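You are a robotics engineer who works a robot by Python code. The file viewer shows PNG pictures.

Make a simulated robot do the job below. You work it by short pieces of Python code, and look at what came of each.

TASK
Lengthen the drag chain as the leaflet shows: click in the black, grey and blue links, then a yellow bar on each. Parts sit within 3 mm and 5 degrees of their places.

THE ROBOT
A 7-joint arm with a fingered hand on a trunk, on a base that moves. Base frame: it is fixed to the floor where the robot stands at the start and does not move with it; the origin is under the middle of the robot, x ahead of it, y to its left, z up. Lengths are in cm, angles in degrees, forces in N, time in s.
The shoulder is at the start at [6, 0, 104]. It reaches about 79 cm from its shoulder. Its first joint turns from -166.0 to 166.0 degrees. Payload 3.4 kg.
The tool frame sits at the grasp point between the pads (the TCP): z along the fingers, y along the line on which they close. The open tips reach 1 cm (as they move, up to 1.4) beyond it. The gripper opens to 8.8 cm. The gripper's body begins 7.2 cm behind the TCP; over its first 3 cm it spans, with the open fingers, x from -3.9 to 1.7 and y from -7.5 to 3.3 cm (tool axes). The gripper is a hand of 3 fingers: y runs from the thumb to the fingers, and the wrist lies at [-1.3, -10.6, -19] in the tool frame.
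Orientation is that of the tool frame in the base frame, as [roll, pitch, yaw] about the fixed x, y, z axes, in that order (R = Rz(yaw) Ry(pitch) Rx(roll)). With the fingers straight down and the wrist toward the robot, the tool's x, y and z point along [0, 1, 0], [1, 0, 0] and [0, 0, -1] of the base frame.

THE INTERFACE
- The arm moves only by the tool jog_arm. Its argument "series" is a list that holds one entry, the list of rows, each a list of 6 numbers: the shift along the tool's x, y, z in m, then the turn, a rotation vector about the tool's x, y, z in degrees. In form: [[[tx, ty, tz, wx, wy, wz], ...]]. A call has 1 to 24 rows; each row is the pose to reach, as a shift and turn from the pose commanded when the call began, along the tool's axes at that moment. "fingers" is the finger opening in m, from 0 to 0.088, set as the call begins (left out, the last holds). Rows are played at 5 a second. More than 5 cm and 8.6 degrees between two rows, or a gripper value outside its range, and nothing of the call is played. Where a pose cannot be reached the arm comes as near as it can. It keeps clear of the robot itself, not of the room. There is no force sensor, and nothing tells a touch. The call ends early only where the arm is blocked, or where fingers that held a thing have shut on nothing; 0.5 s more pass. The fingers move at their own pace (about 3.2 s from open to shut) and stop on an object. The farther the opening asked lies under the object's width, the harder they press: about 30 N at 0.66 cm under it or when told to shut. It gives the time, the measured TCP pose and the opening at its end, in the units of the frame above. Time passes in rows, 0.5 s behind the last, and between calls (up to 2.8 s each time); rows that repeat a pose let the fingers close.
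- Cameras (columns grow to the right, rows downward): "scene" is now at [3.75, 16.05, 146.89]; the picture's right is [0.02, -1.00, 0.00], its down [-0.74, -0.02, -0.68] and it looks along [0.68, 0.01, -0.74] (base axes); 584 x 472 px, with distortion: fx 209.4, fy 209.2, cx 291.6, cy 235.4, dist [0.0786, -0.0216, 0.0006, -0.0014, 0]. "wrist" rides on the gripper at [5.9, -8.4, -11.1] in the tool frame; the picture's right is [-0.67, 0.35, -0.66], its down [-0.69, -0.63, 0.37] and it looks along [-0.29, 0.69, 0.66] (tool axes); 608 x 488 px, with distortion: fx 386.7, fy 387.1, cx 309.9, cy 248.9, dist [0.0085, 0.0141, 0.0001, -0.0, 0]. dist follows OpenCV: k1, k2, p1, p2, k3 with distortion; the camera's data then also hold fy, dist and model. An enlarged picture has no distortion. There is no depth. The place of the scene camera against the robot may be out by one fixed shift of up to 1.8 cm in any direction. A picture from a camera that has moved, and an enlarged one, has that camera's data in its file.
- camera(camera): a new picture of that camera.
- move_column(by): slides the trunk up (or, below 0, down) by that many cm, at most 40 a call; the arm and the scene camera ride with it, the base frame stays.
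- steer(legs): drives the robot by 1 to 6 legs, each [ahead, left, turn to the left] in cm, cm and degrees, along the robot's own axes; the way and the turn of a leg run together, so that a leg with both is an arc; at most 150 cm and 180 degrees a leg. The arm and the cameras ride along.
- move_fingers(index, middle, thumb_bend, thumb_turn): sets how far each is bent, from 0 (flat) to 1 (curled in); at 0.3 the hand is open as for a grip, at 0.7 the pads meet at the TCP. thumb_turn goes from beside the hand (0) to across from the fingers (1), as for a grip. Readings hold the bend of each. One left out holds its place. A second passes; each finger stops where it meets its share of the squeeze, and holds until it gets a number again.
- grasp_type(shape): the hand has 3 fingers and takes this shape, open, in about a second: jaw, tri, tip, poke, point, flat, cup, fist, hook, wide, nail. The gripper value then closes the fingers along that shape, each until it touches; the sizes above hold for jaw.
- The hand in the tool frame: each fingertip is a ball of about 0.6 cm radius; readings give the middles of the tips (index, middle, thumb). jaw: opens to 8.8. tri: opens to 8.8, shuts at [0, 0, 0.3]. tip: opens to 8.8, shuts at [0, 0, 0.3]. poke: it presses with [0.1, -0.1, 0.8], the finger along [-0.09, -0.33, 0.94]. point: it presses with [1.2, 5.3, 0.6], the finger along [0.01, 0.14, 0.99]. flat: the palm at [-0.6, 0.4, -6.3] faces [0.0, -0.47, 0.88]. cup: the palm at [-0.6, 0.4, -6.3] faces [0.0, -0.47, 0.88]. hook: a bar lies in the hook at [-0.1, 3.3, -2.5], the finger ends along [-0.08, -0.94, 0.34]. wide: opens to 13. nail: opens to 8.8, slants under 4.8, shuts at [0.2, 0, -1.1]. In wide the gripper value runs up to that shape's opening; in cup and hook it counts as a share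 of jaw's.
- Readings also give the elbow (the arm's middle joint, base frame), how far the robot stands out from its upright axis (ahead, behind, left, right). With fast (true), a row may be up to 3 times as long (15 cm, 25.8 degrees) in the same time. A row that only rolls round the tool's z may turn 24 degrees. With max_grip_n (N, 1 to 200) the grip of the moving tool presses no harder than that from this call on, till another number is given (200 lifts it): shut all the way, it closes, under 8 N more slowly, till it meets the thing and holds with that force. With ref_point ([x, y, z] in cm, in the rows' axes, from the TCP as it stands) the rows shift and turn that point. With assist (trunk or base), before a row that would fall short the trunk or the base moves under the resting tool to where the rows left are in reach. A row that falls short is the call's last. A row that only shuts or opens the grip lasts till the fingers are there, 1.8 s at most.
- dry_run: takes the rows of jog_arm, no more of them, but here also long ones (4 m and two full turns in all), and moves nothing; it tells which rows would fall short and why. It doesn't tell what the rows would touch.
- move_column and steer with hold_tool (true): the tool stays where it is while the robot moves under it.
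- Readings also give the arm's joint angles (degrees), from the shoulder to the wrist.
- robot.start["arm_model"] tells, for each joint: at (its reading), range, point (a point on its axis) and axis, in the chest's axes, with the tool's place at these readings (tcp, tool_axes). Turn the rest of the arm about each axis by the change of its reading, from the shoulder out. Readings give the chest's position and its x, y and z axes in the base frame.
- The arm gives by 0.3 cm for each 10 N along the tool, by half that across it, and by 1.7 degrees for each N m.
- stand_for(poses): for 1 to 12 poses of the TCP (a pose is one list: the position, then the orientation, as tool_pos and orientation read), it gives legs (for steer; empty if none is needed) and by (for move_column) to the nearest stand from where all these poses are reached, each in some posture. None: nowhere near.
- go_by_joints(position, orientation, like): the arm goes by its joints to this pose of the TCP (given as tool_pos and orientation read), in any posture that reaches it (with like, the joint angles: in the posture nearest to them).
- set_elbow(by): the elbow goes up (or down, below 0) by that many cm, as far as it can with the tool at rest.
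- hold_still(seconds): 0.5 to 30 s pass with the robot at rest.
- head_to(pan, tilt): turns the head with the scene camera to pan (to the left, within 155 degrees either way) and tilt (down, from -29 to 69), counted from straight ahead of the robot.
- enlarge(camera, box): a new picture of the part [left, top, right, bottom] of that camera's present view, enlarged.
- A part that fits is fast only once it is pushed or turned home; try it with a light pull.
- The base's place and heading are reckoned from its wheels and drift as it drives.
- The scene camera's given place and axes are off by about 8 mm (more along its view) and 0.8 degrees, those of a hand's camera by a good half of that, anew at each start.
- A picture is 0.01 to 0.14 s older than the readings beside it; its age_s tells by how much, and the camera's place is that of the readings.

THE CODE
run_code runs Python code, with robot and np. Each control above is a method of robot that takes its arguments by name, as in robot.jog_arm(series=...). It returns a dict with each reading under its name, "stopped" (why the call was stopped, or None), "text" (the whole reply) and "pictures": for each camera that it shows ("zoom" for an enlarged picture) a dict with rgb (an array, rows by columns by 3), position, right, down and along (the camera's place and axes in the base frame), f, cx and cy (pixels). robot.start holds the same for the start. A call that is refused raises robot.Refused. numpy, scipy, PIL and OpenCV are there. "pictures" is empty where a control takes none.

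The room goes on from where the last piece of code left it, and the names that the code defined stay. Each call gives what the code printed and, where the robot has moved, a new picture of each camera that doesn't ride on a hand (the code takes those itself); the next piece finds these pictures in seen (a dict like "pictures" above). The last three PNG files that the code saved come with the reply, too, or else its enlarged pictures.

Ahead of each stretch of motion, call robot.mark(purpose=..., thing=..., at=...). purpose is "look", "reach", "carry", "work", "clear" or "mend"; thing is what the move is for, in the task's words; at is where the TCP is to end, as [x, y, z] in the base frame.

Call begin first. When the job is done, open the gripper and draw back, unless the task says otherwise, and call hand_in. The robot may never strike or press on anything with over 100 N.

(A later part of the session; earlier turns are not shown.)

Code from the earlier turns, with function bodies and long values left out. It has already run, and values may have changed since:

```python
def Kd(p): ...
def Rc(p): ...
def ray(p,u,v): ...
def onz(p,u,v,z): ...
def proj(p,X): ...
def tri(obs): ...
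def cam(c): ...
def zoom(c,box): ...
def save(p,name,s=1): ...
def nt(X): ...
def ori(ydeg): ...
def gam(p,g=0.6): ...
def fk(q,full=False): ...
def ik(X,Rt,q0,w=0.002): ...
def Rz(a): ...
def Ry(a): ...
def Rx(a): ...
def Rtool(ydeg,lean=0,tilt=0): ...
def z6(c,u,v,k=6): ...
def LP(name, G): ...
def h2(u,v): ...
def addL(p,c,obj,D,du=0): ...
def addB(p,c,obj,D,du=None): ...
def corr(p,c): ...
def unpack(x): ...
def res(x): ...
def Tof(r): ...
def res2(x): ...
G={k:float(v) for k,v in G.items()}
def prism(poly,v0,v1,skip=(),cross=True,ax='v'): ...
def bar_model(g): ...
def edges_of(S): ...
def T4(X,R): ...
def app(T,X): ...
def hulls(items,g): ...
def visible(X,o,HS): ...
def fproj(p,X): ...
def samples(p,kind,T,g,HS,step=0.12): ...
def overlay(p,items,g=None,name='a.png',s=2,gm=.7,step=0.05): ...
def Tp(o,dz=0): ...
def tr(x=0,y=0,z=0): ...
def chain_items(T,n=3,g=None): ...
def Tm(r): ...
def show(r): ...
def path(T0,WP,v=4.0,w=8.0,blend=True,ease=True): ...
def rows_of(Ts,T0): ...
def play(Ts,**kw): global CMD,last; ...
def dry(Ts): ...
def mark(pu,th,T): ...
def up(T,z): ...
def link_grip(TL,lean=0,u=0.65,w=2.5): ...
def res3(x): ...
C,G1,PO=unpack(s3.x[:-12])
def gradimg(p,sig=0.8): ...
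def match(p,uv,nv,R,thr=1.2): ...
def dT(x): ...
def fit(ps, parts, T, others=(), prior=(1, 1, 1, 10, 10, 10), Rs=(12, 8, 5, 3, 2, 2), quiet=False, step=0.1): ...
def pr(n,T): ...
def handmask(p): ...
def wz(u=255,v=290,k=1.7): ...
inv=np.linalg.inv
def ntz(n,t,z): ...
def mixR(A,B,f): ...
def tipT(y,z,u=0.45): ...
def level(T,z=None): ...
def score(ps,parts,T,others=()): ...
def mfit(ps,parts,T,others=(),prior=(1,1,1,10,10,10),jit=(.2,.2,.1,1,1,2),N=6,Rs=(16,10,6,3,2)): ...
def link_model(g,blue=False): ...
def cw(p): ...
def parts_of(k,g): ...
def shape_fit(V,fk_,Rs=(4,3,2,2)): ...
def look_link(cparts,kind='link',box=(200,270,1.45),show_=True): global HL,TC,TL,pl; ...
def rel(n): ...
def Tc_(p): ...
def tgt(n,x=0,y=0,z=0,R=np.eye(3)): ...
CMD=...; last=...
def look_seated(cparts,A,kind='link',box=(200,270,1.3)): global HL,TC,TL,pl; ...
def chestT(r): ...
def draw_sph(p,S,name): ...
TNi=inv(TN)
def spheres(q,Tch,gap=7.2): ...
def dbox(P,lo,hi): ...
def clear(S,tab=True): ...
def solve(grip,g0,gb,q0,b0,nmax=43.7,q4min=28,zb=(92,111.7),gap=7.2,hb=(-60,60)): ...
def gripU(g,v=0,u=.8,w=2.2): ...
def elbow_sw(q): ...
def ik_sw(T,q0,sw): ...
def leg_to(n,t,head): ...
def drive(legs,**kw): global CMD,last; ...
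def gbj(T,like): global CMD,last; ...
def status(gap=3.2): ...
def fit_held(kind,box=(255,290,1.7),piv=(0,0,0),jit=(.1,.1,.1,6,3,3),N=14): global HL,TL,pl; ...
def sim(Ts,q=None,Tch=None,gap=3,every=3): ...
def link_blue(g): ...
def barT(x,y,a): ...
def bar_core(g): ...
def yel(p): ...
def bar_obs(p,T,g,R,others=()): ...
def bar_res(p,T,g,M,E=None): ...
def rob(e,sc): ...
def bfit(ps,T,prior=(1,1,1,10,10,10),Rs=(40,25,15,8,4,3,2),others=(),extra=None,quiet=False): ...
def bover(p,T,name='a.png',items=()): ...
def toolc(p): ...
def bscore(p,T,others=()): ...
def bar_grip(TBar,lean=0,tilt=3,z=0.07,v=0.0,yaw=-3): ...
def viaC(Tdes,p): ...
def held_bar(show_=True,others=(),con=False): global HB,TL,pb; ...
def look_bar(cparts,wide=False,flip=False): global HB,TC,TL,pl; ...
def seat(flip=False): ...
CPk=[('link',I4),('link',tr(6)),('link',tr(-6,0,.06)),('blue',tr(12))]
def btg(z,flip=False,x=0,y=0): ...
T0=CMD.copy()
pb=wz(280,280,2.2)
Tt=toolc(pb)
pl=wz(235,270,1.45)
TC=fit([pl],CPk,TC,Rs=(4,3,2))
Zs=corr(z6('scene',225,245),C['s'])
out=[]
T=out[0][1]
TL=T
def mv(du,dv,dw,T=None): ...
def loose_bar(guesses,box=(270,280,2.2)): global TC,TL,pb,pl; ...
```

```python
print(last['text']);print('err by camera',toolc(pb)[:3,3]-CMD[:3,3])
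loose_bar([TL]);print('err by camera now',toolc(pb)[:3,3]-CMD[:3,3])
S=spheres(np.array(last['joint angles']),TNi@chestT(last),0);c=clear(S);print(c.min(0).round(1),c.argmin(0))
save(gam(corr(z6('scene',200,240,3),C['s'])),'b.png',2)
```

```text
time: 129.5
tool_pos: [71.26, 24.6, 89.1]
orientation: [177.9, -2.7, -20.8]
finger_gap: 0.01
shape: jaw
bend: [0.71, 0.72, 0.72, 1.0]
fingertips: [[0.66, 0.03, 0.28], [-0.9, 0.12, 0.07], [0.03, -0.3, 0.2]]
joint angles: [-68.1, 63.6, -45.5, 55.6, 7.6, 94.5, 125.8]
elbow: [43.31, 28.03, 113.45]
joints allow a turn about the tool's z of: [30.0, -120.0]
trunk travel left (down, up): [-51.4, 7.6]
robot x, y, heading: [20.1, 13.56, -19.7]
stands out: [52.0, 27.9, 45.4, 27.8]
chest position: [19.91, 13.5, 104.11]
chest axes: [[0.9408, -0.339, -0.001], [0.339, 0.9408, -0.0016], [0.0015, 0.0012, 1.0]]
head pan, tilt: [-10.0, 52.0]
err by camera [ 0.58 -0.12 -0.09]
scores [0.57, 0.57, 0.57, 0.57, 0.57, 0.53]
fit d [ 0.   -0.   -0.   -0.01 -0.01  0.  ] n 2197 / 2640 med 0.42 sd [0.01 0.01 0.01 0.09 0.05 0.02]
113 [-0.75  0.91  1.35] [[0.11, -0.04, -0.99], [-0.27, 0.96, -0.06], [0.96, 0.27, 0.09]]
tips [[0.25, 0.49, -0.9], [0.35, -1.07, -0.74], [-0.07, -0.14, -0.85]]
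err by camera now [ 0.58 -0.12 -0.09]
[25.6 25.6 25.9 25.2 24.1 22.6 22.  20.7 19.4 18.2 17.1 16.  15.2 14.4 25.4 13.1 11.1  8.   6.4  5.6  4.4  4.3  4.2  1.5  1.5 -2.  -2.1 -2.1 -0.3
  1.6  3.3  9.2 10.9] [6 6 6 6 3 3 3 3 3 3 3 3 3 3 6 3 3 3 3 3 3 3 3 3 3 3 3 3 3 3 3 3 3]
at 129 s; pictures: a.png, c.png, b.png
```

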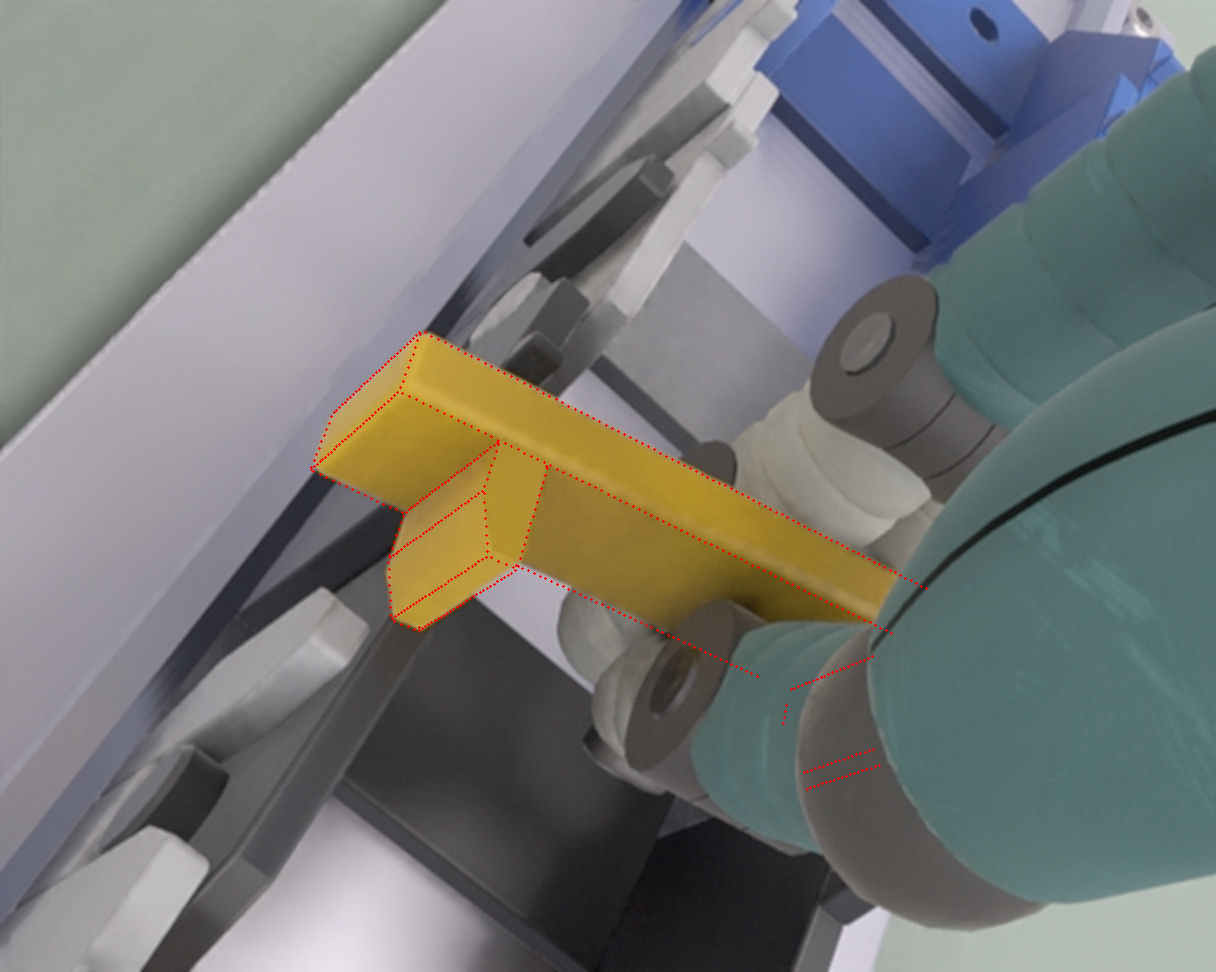

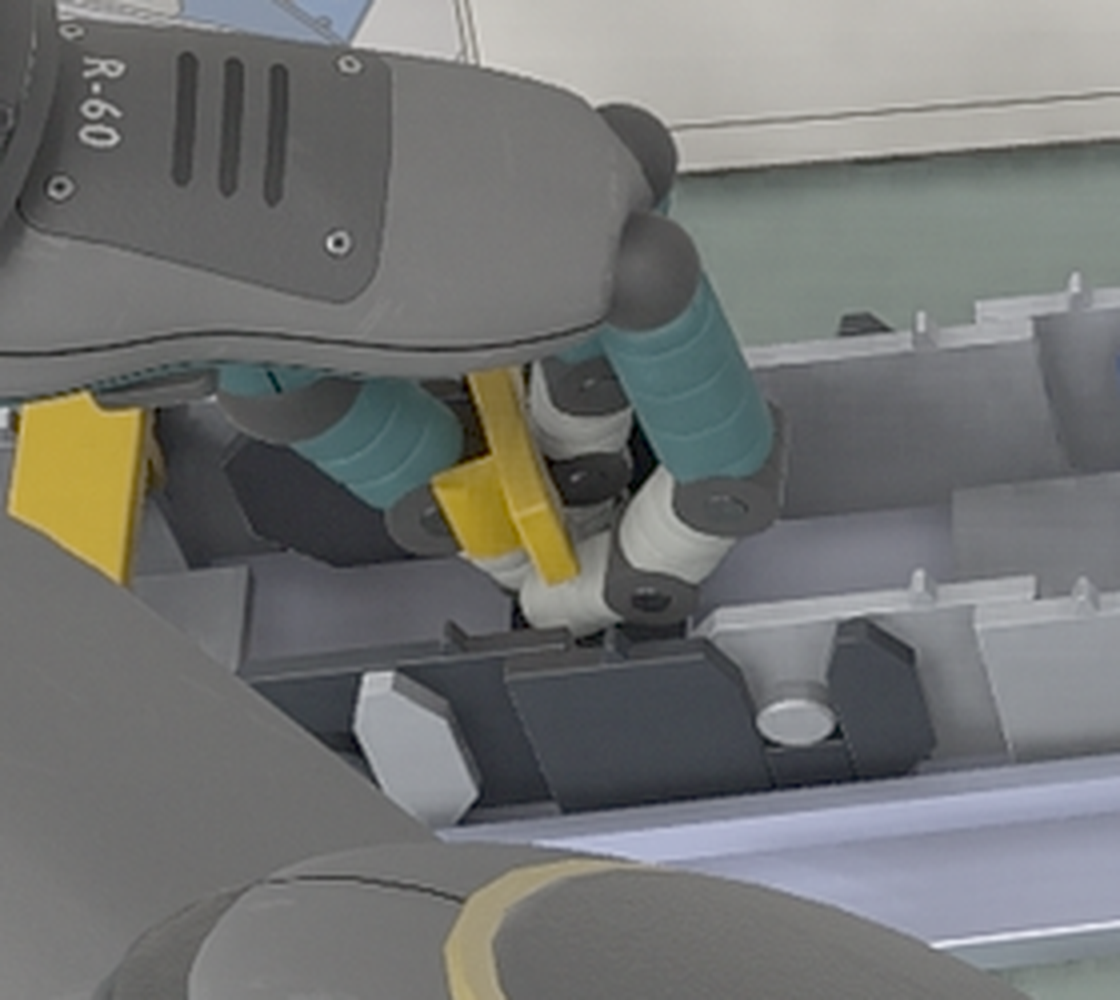

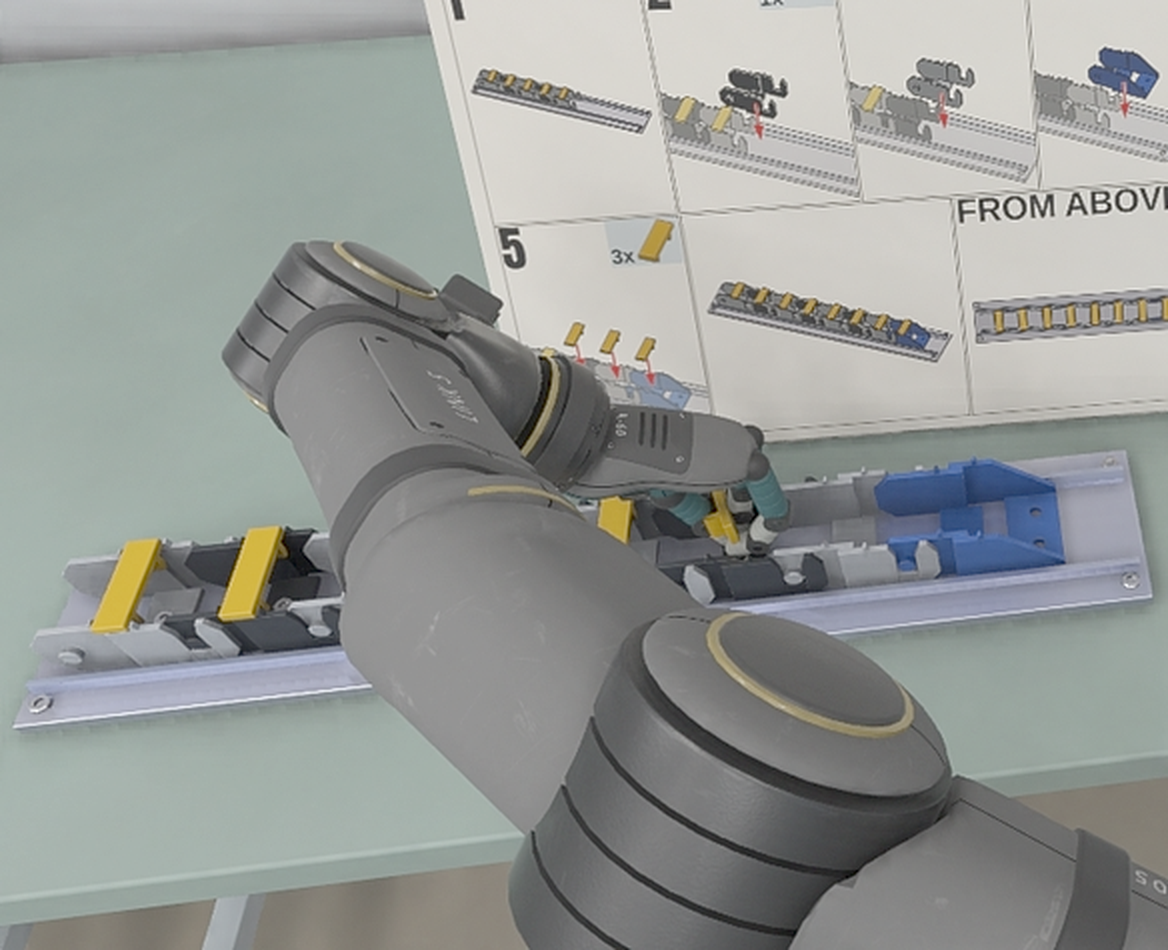

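```python
Zs=corr(z6('scene',225,245),C['s']);Zs['mask']=np.zeros(Zs['rgb'].shape[:2],bool);Zs['mask'][:,:250]=True;Zs['mask'][:285,:370]=True
Ts_=mfit([Zs],CPk,TC,jit=(.3,.3,0,0,0,.3),prior=(1,1,.05,.3,.3,1),N=10);pr('by scene',Ts_)
Ms=inv(Ts_@tr(0,0,G['H']))
def ray_in(M,p,u,v): o,r_=ray(p,u,v);return app(M,o),M[:3,:3]@r_
for n,(x,y) in dict(dip=(650,598),pip=(727,505),tip=(552,600),idx_dip=(580,482),thumb_ip=(435,517),barcorner=(578,578)).items():
    o,r_=ray_in(Ms,Zs,170+(x+.5)/4-.5,130+(y+.5)/4-.5);print(n,[(o+r_*(w-o[2])/r_[2]).round(2).tolist() for w in (-.8,-.3,0.2,0.7,1.2)])
Mw=inv(seat())
for n,(x,y) in dict(idx_pip=(866,342),thumb_ip=(675,680),idx_dip=(700,480)).items():
    o,r_=ray_in(Mw,pb,*h2(x,y));print(n,[(o+r_*(w-o[2])/r_[2]).round(2).tolist() for w in (-.3,0.2,0.7,1.2,1.7)])
overlay(Zs,[('bar',Ts_@tr(0,0,G['H'])@inv(seat())@TL)],s=3,name='a.png') 
```

```text
scores [0.74, 0.74, 0.74, 0.74, 0.74, 0.74, 0.74, 0.74, 0.74, 0.33]
fit d [ 0.01 -0.03  0.04 -0.04 -0.02  0.01] n 2203 / 2356 med 0.33 sd [0.01 0.03 0.03 0.12 0.11 0.08]
by scene [71.77 24.6  86.14] [   0.34   -0.07 -111.35]
dip [[1.25, -1.09, -0.8], [1.36, -1.44, -0.3], [1.48, -1.8, 0.2], [1.6, -2.16, 0.7], [1.72, -2.51, 1.2]]
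pip [[2.21, 0.3, -0.8], [2.32, -0.07, -0.3], [2.43, -0.44, 0.2], [2.54, -0.81, 0.7], [2.64, -1.18, 1.2]]
tip [[-0.03, -0.95, -0.8], [0.1, -1.31, -0.3], [0.22, -1.67, 0.2], [0.35, -2.03, 0.7], [0.48, -2.38, 1.2]]
idx_dip [[0.24, 0.93, -0.8], [0.37, 0.56, -0.3], [0.5, 0.19, 0.2], [0.62, -0.19, 0.7], [0.75, -0.56, 1.2]]
thumb_ip [[-1.65, 0.6, -0.8], [-1.5, 0.23, -0.3], [-1.36, -0.14, 0.2], [-1.22, -0.51, 0.7], [-1.07, -0.88, 1.2]]
barcorner [[0.29, -0.64, -0.8], [0.42, -1.0, -0.3], [0.54, -1.36, 0.2], [0.67, -1.72, 0.7], [0.79, -2.08, 1.2]]
idx_pip [[4.73, -0.37, -0.3], [4.13, -0.14, 0.2], [3.53, 0.09, 0.7], [2.93, 0.32, 1.2], [2.34, 0.55, 1.7]]
thumb_ip [[-0.18, -0.11, -0.3], [-0.55, 0.11, 0.2], [-0.93, 0.33, 0.7], [-1.3, 0.55, 1.2], [-1.67, 0.77, 1.7]]
idx_dip [[1.7, 0.54, -0.3], [1.24, 0.73, 0.2], [0.78, 0.92, 0.7], [0.32, 1.11, 1.2], [-0.14, 1.3, 1.7]]
at 129 s; pictures: a.png
```

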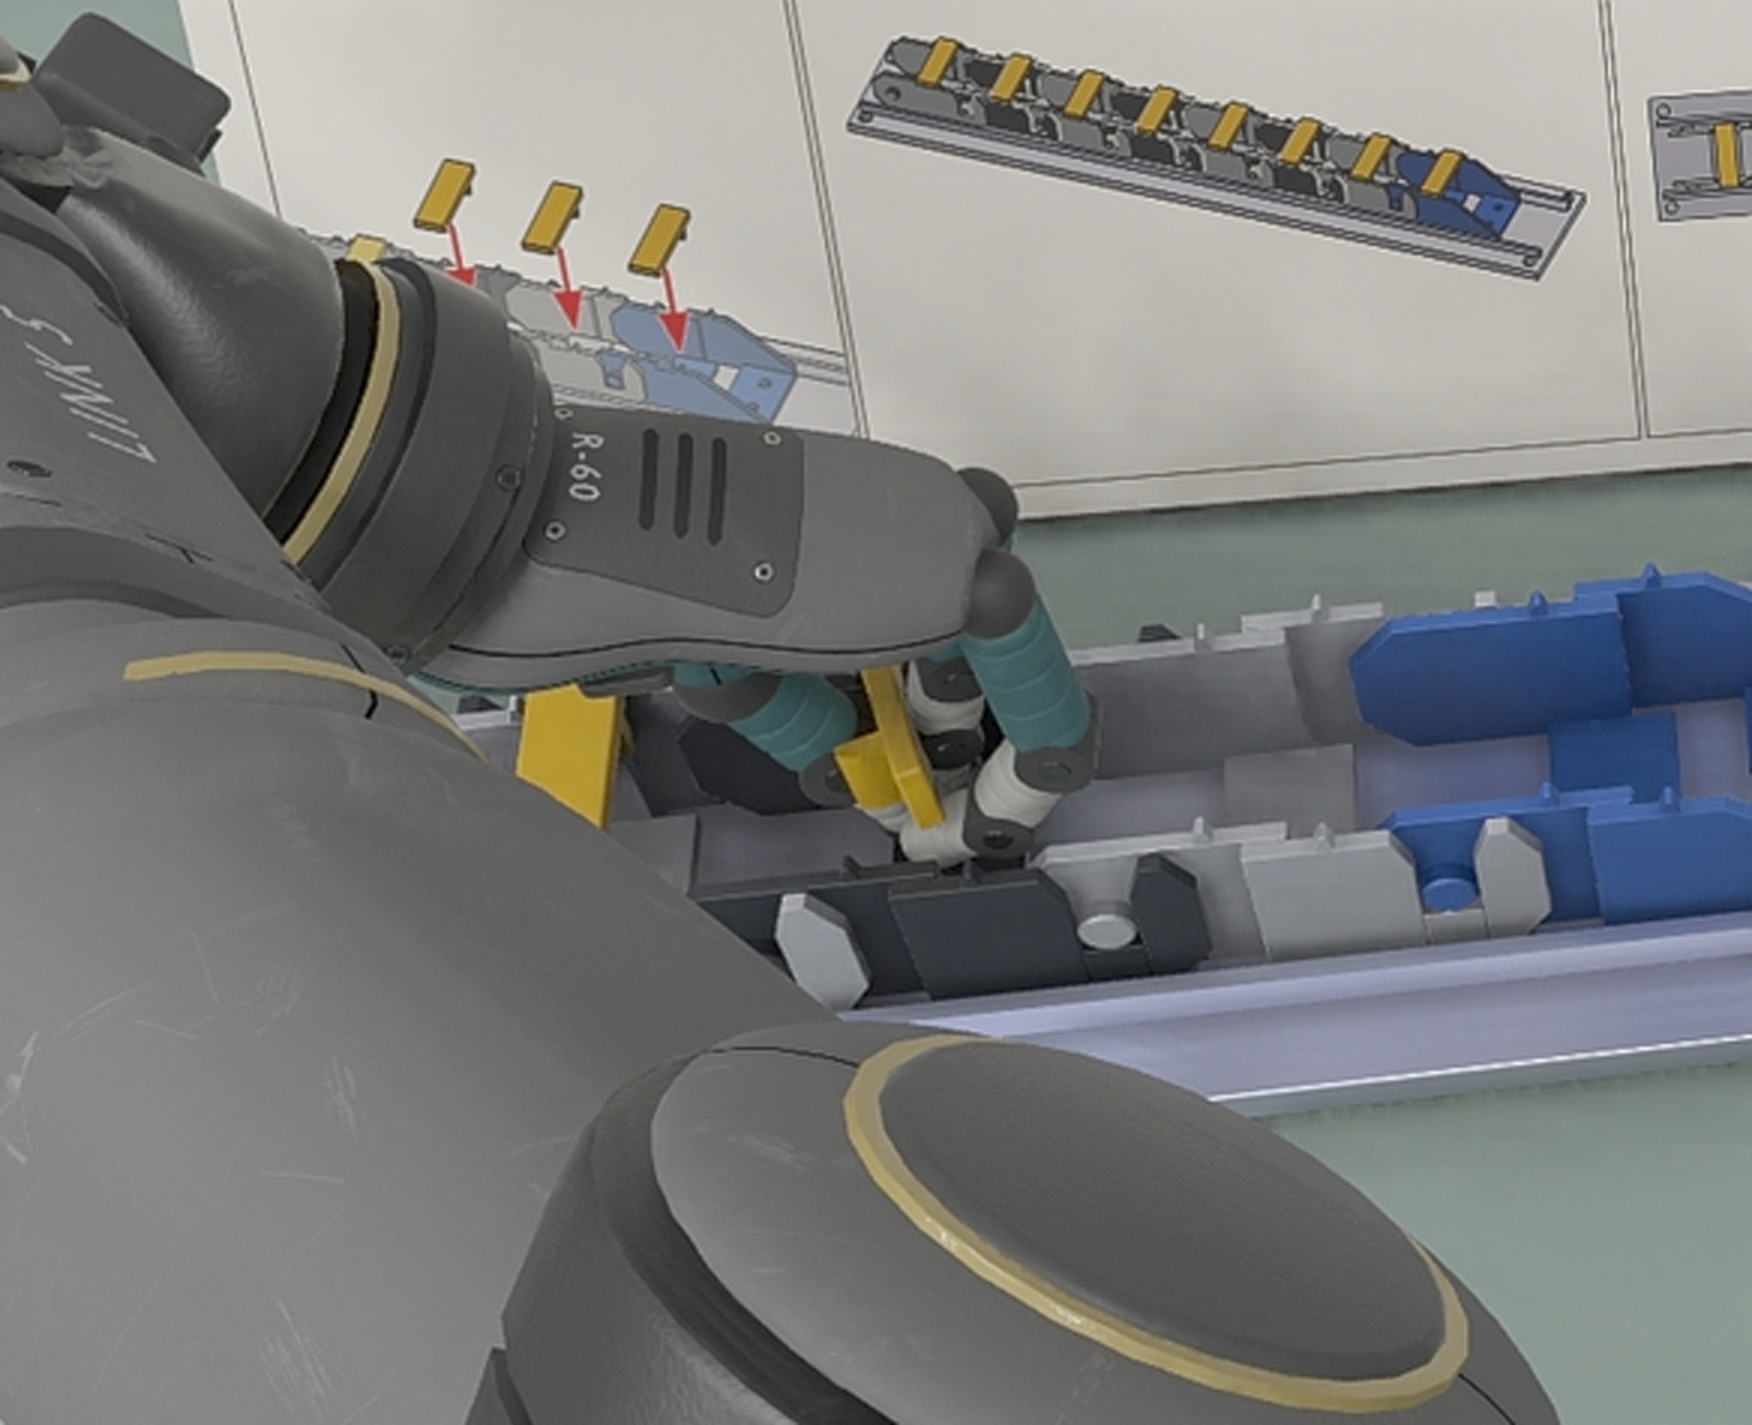

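```python
mark('mend','yellow bar',mv(0,.9,-.2))
r=play([mv(0,.25,0),mv(0,.5,0),mv(0,.7,-.1),mv(0,.9,-.2)])
loose_bar([mv(0,d,-0.1,TL) for d in (0,.3,.6)]);print('err by camera',toolc(pb)[:3,3]-CMD[:3,3])
KP=np.array([[.79,-2.68,0],[.79,-2.68,.5],[.79,2.68,0],[.79,2.68,.5],[.76,1.7,-.78],[.76,-1.7,-.78],[0,0,.14]])
print(app(inv(seat())@TL,KP))
```

```text
t 130.6 pos [71.82, 24.37, 88.97] ori [177.9, -2.7, -20.7] gap 0.01 stopped None 
 q [-66.5, 64.9, -45.2, 53.1, 7.8, 95.2, 125.4] tips [[0.66, 0.03, 0.28], [-0.9, 0.12, 0.07], [-0.1, -0.33, 0.03]] elbow [43.95, 27.73, 113.21]
 err base [0.22 0.01 0.09] rot(tool) [0.12 0.08 0.08]
scores [0.55, 0.55, 0.55, 0.54, 0.38, 0.31]
fit d [ 0.   -0.   -0.   -0.01 -0.01  0.  ] n 2090 / 2665 med 0.42 sd [0.01 0.01 0.01 0.08 0.05 0.02]
103 [-0.69  1.14  1.24] [[0.1, 0.02, -0.99], [-0.37, 0.93, -0.02], [0.92, 0.37, 0.1]]
102 [-0.69  1.14  1.24] [[0.1, 0.02, -0.99], [-0.37, 0.93, -0.02], [0.92, 0.37, 0.1]]
102 [-0.69  1.14  1.24] [[0.1, 0.02, -0.99], [-0.37, 0.93, -0.02], [0.92, 0.37, 0.1]]
tips [[0.31, 0.98, -1.04], [0.41, -0.58, -0.9], [-0.05, 0.21, -0.84]]
err by camera [ 0.14 -0.    0.02]
[[ 0.38 -1.33  0.5 ]
 [ 0.84 -1.14  0.55]
 [-1.6   3.65  0.41]
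 [-1.14  3.84  0.47]
 [-1.96  2.45  0.38]
 [-0.7  -0.71  0.43]
 [-0.56  1.2   1.26]]
at 131 s; pictures: scene, a.png, c.png
```

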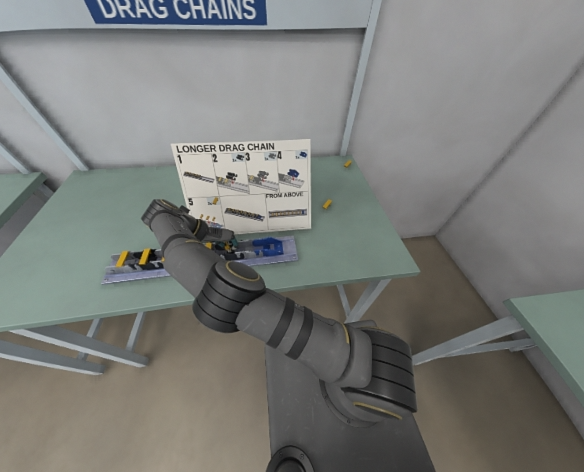

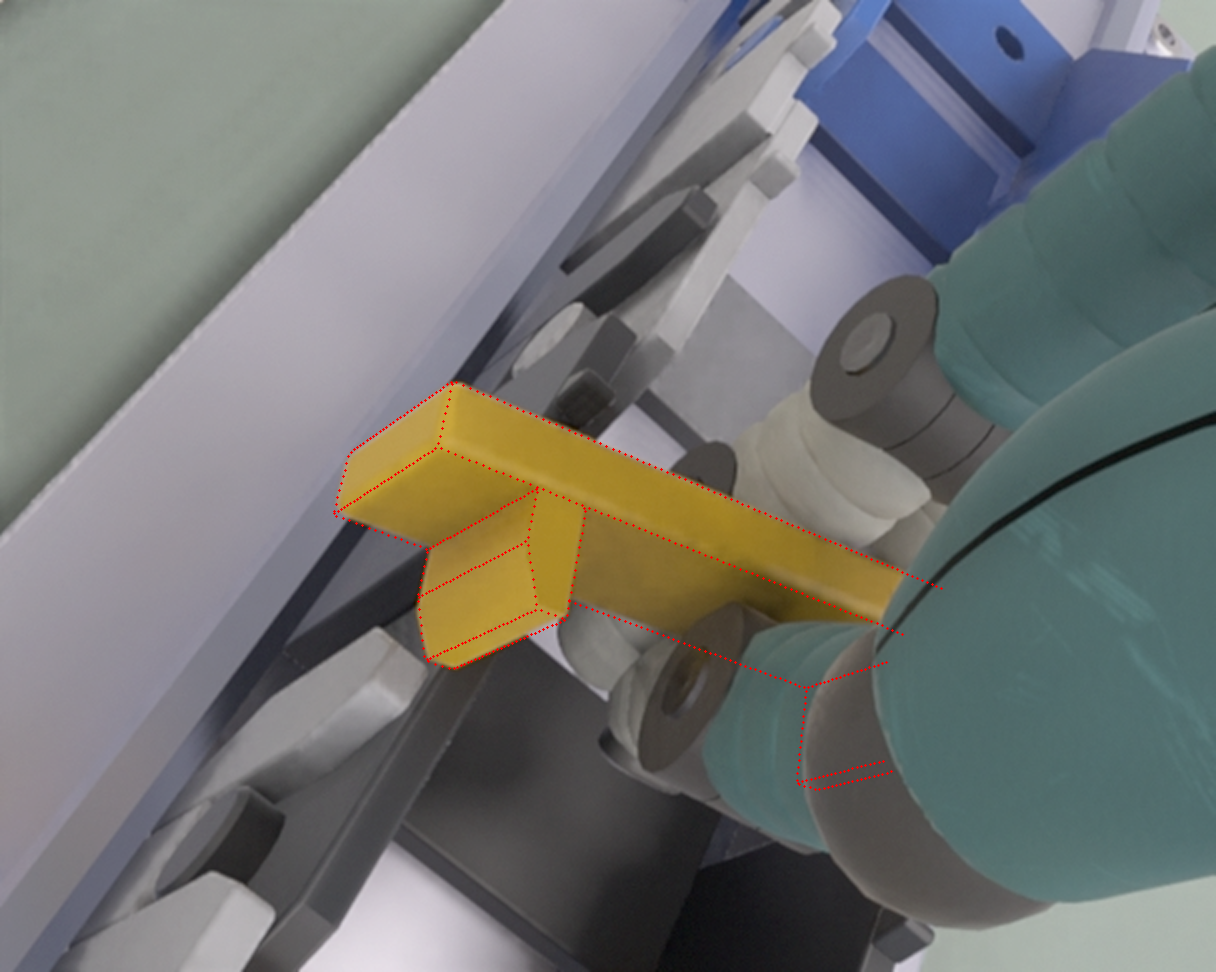

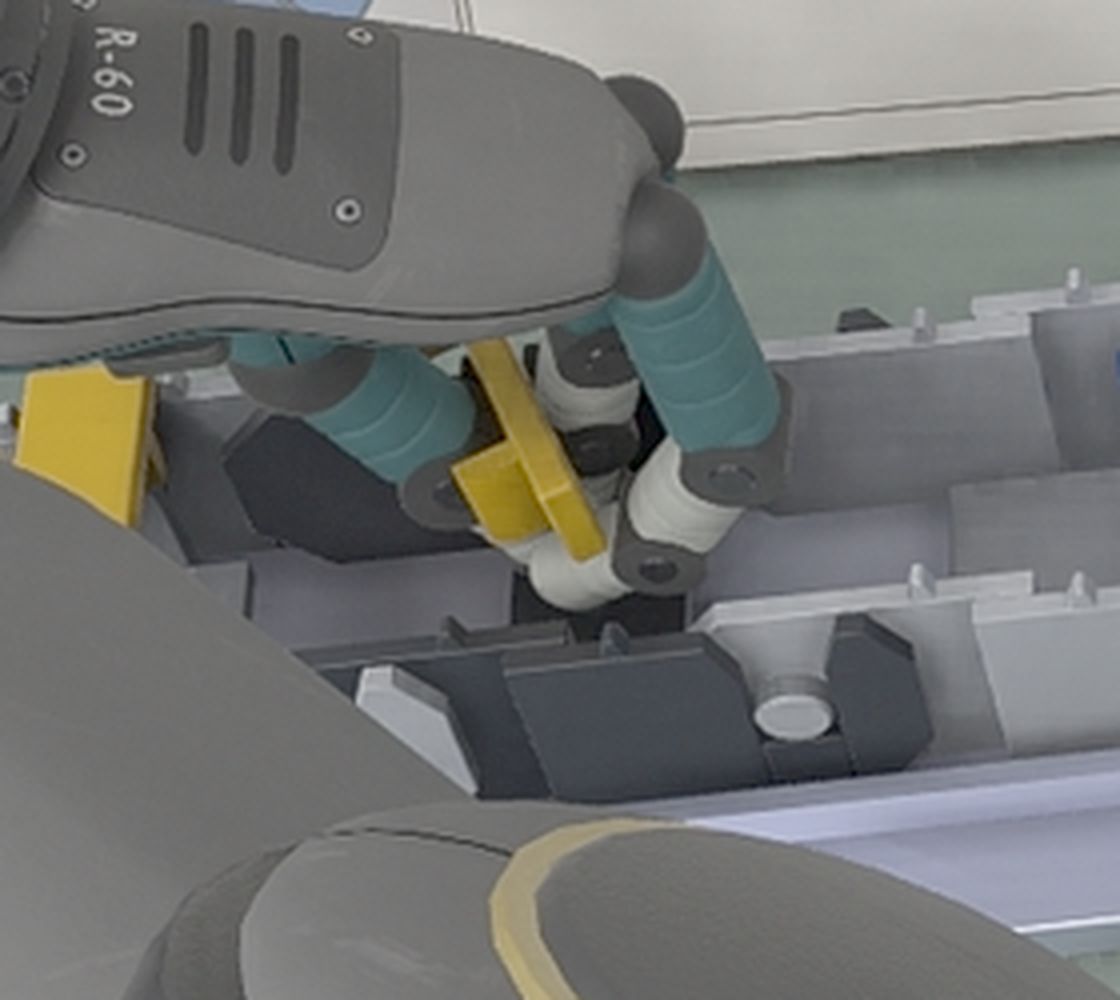

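```python
import inspect
p=cam('wrist')
save(p['rgb'],'w.png') if True else None
```

```text
at 131 s; pictures: w.png
```

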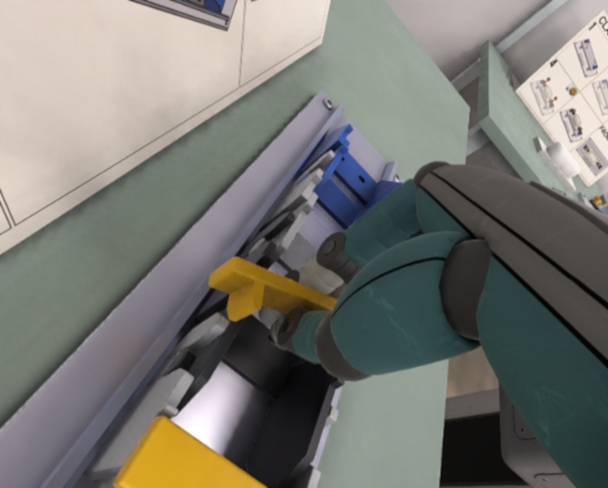

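```python
loose_bar([TL])
print(G)
for k in ['boxes','parts','MODEL','MODELS']:
    if k in globals(): print(k,globals()[k])
ps=cam('scene');save(gam(ps),'s.png',2)
print(last['text'])
```

```text
scores [0.58, 0.58, 0.58, 0.58, 0.58, 0.57]
fit d [-0.   -0.   -0.    0.01 -0.01  0.  ] n 2069 / 2486 med 0.42 sd [0.01 0.01 0.01 0.08 0.05 0.02]
103 [-0.69  1.14  1.25] [[0.1, 0.02, -0.99], [-0.37, 0.93, -0.02], [0.92, 0.37, 0.1]]
tips [[0.31, 0.98, -1.04], [0.41, -0.58, -0.89], [-0.05, 0.21, -0.84]]
{'P': 6.0, 'H': 3.5536985195307618, 'vi0': 1.9512940941429744, 'vi1': 2.2900453948674793, 'vo0': 2.3597402626077684, 'vo1': 2.6834003110053306, 'ue': 4.5869550605204035, 'c': 0.9021197786954677, 'hc': 1.003267315681178, 'ui': 0.3966627679253605, 'uo': -0.3856849614014903, 's': 0.5547418953924712, 's2': 0.8428244120598465, 'hs': 0.815315484347324, 'hb': 1.2310430547685594, 'ut': 4.211367276196221, 'uf': 4.6755729865508515, 'hf': 0.8138171315114557, 'vp': 2.6482720127249406, 'rp': 0.5212397245371372, 'cb': 1.1933238978380347, 'ct': 0.3366041321970363, 'n0': 0.8512498280132998, 'n1': 1.20554249044068, 'nh': 0.38989685358043497, 'bl': 2.6675851859622903, 'bw': 0.7738950786375863, 'bt': 0.48095761101136014, 'lh': 0.787889996875834, 'l0': 1.5496745253391722, 'l1': 1.924940117096182, 'l2': 1.7650036756743137, 'lw': 0.7658684108522654, 'zt': 85.28698104522195, 'n2': 0.971271855410266, 'l3': 0.37350484443317383, 'ub': 3.9967351866932495, 'hg': 0.8814358088983485, 'n3': 1.1022798115827843, 'be': 5.4, 'bh': 0.7, 'bu': 1.95, 'e0': 2.6, 'et': 0.33}
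time: 130.6
tool_pos: [71.82, 24.37, 88.97]
orientation: [177.9, -2.7, -20.7]
finger_gap: 0.01
shape: jaw
bend: [0.71, 0.72, 0.72, 1.0]
fingertips: [[0.66, 0.03, 0.28], [-0.9, 0.12, 0.07], [-0.1, -0.33, 0.03]]
joint angles: [-66.5, 64.9, -45.2, 53.1, 7.8, 95.2, 125.4]
elbow: [43.95, 27.73, 113.21]
joints allow a turn about the tool's z of: [20.0, -120.0]
trunk travel left (down, up): [-51.4, 7.6]
robot x, y, heading: [20.07, 13.56, -19.7]
stands out: [52.5, 27.9, 45.3, 27.8]
chest position: [19.77, 13.52, 104.06]
chest axes: [[0.9409, -0.3388, 0.0002], [0.3388, 0.9409, -0.0012], [0.0002, 0.0012, 1.0]]
head pan, tilt: [-10.0, 52.0]
at 131 s; pictures: a.png, c.png, s.png
```

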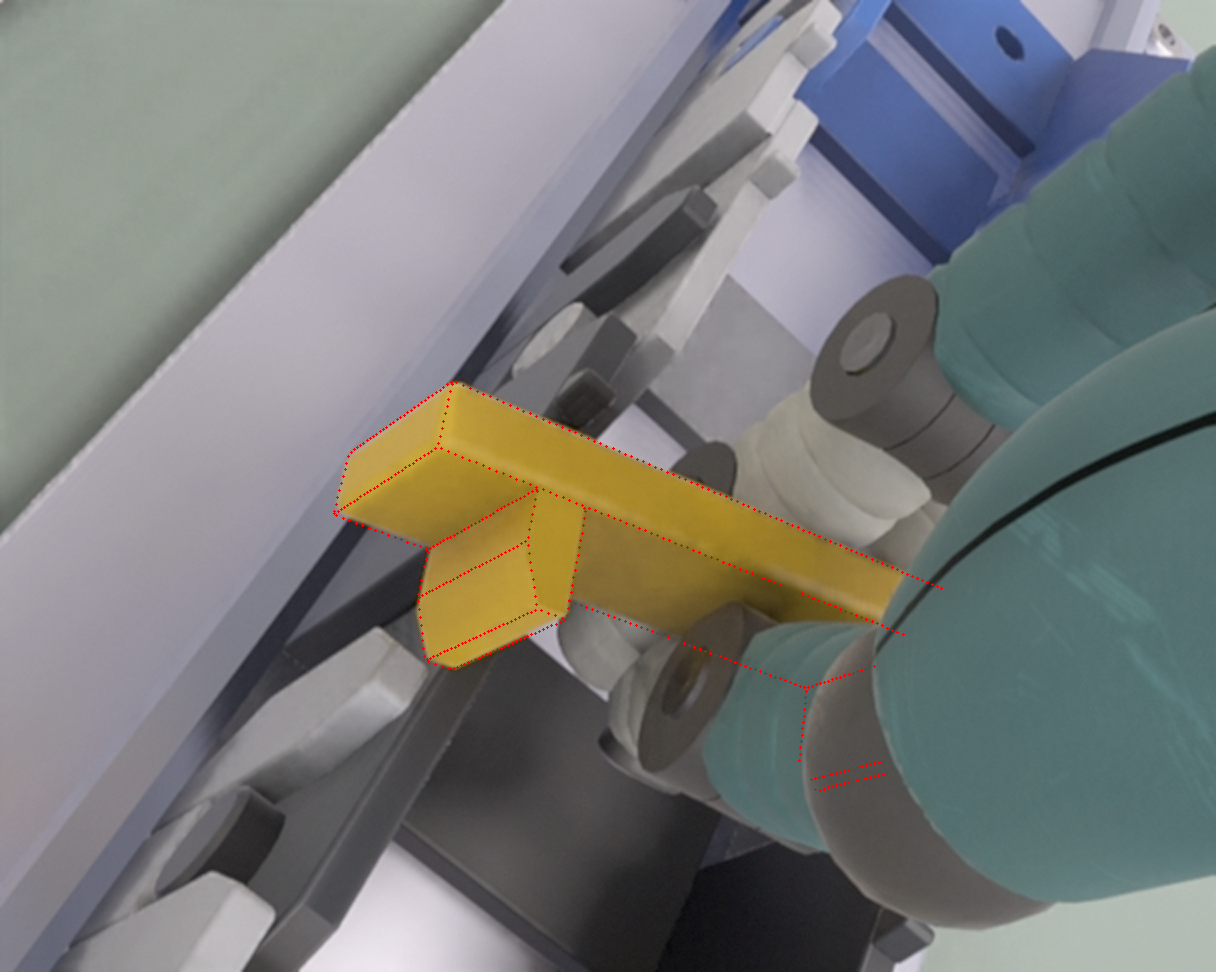

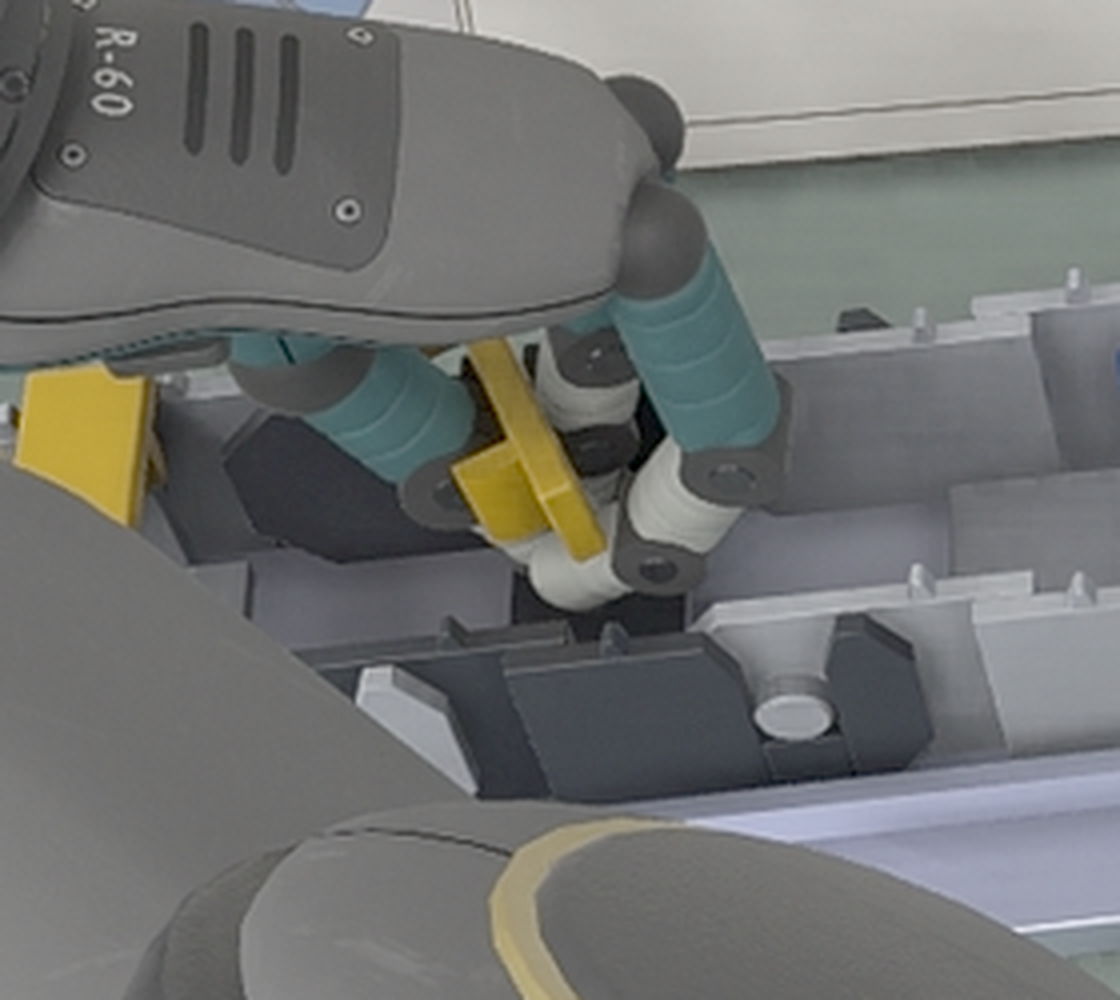

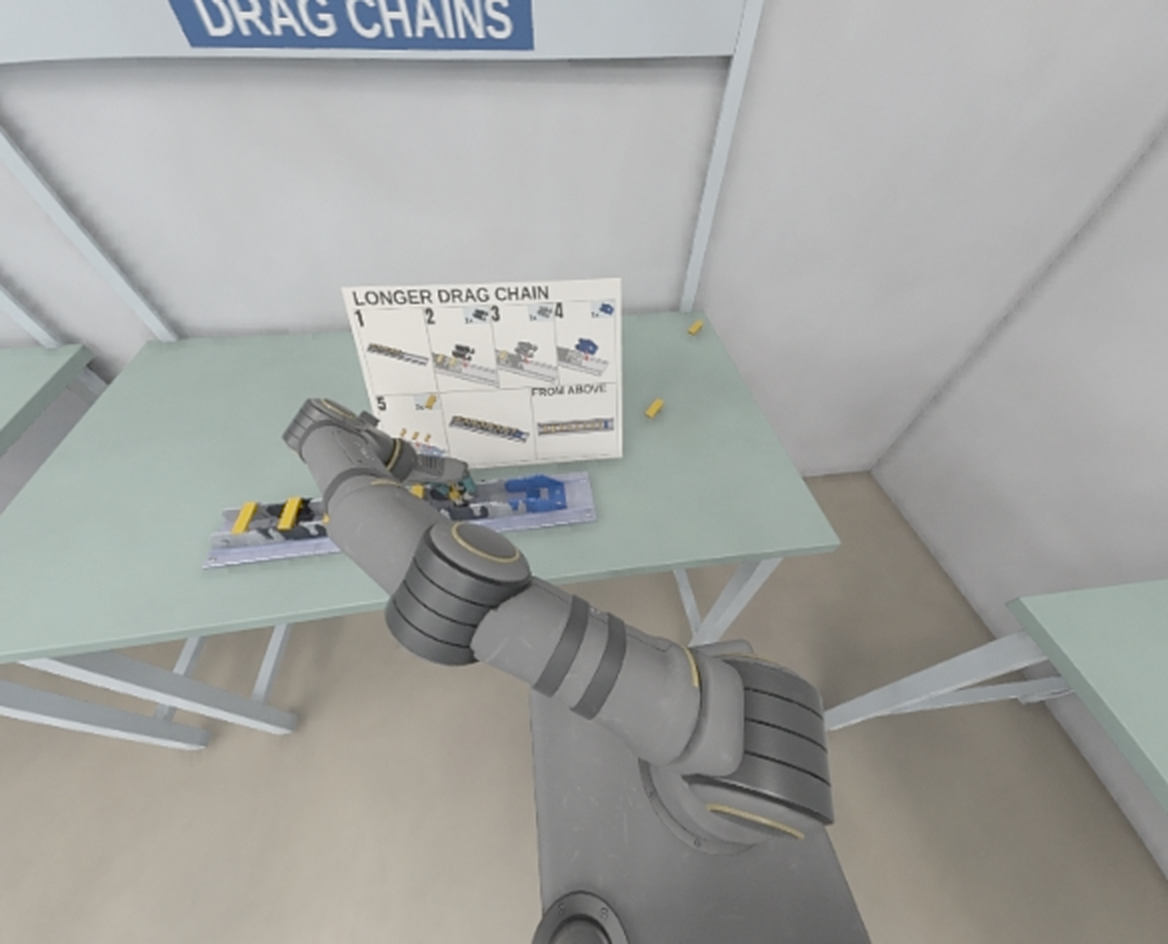

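```python
Tn=mv(-0.4,-0.05,-1.3)
mark('mend','yellow bar',Tn)
play(path(CMD,[Tn],v=0.35))
loose_bar([seat()@tr(-.8,v_,w_)@T4([0,0,0],Rx(a_)@Rz(y_))@T4([0,0,0],(inv(seat())@TL)[:3,:3]) for v_,w_,a_ in ((.8,.4,25),(.6,.2,35),(0,-.2,25),(-.2,-.3,15),(0.2,0,35)) for y_ in (0,-15)])
save(cam('wrist')['rgb'],'w.png',2)
```

```text
t 132.0 pos [71.81, 24.71, 87.66] ori [177.9, -2.8, -20.8] gap 0.01 stopped None 
 q [-66.2, 66.8, -44.6, 51.7, 8.3, 94.8, 126.5] tips [[0.46, 0.17, 0.33], [-0.91, 0.24, 0.35], [-0.2, -0.1, 0.0]] elbow [44.02, 27.74, 111.83]
 err base [ 0.11 -0.04  0.08] rot(tool) [0.12 0.17 0.19]
scores [0.59, 0.59, 0.59, 0.59, 0.59, 0.39]
fit d [-0.    0.   -0.    0.   -0.01  0.01] n 1944 / 2364 med 0.41 sd [0.01 0.01 0.01 0.07 0.04 0.02]
88 [-0.75  0.74  0.5 ] [[0.01, 0.36, -0.93], [-0.17, 0.92, 0.35], [0.99, 0.15, 0.07]]
88 [-0.75  0.74  0.5 ] [[0.01, 0.36, -0.93], [-0.17, 0.92, 0.35], [0.99, 0.15, 0.07]]
88 [-0.77  0.74  0.52] [[0.01, 0.36, -0.93], [-0.17, 0.92, 0.35], [0.99, 0.15, 0.07]]
tips [[0.04, 0.77, -2.35], [0.12, -0.6, -2.42], [-0.24, 0.09, -2.06]]
at 132 s; pictures: scene, a.png, c.png, w.png
```

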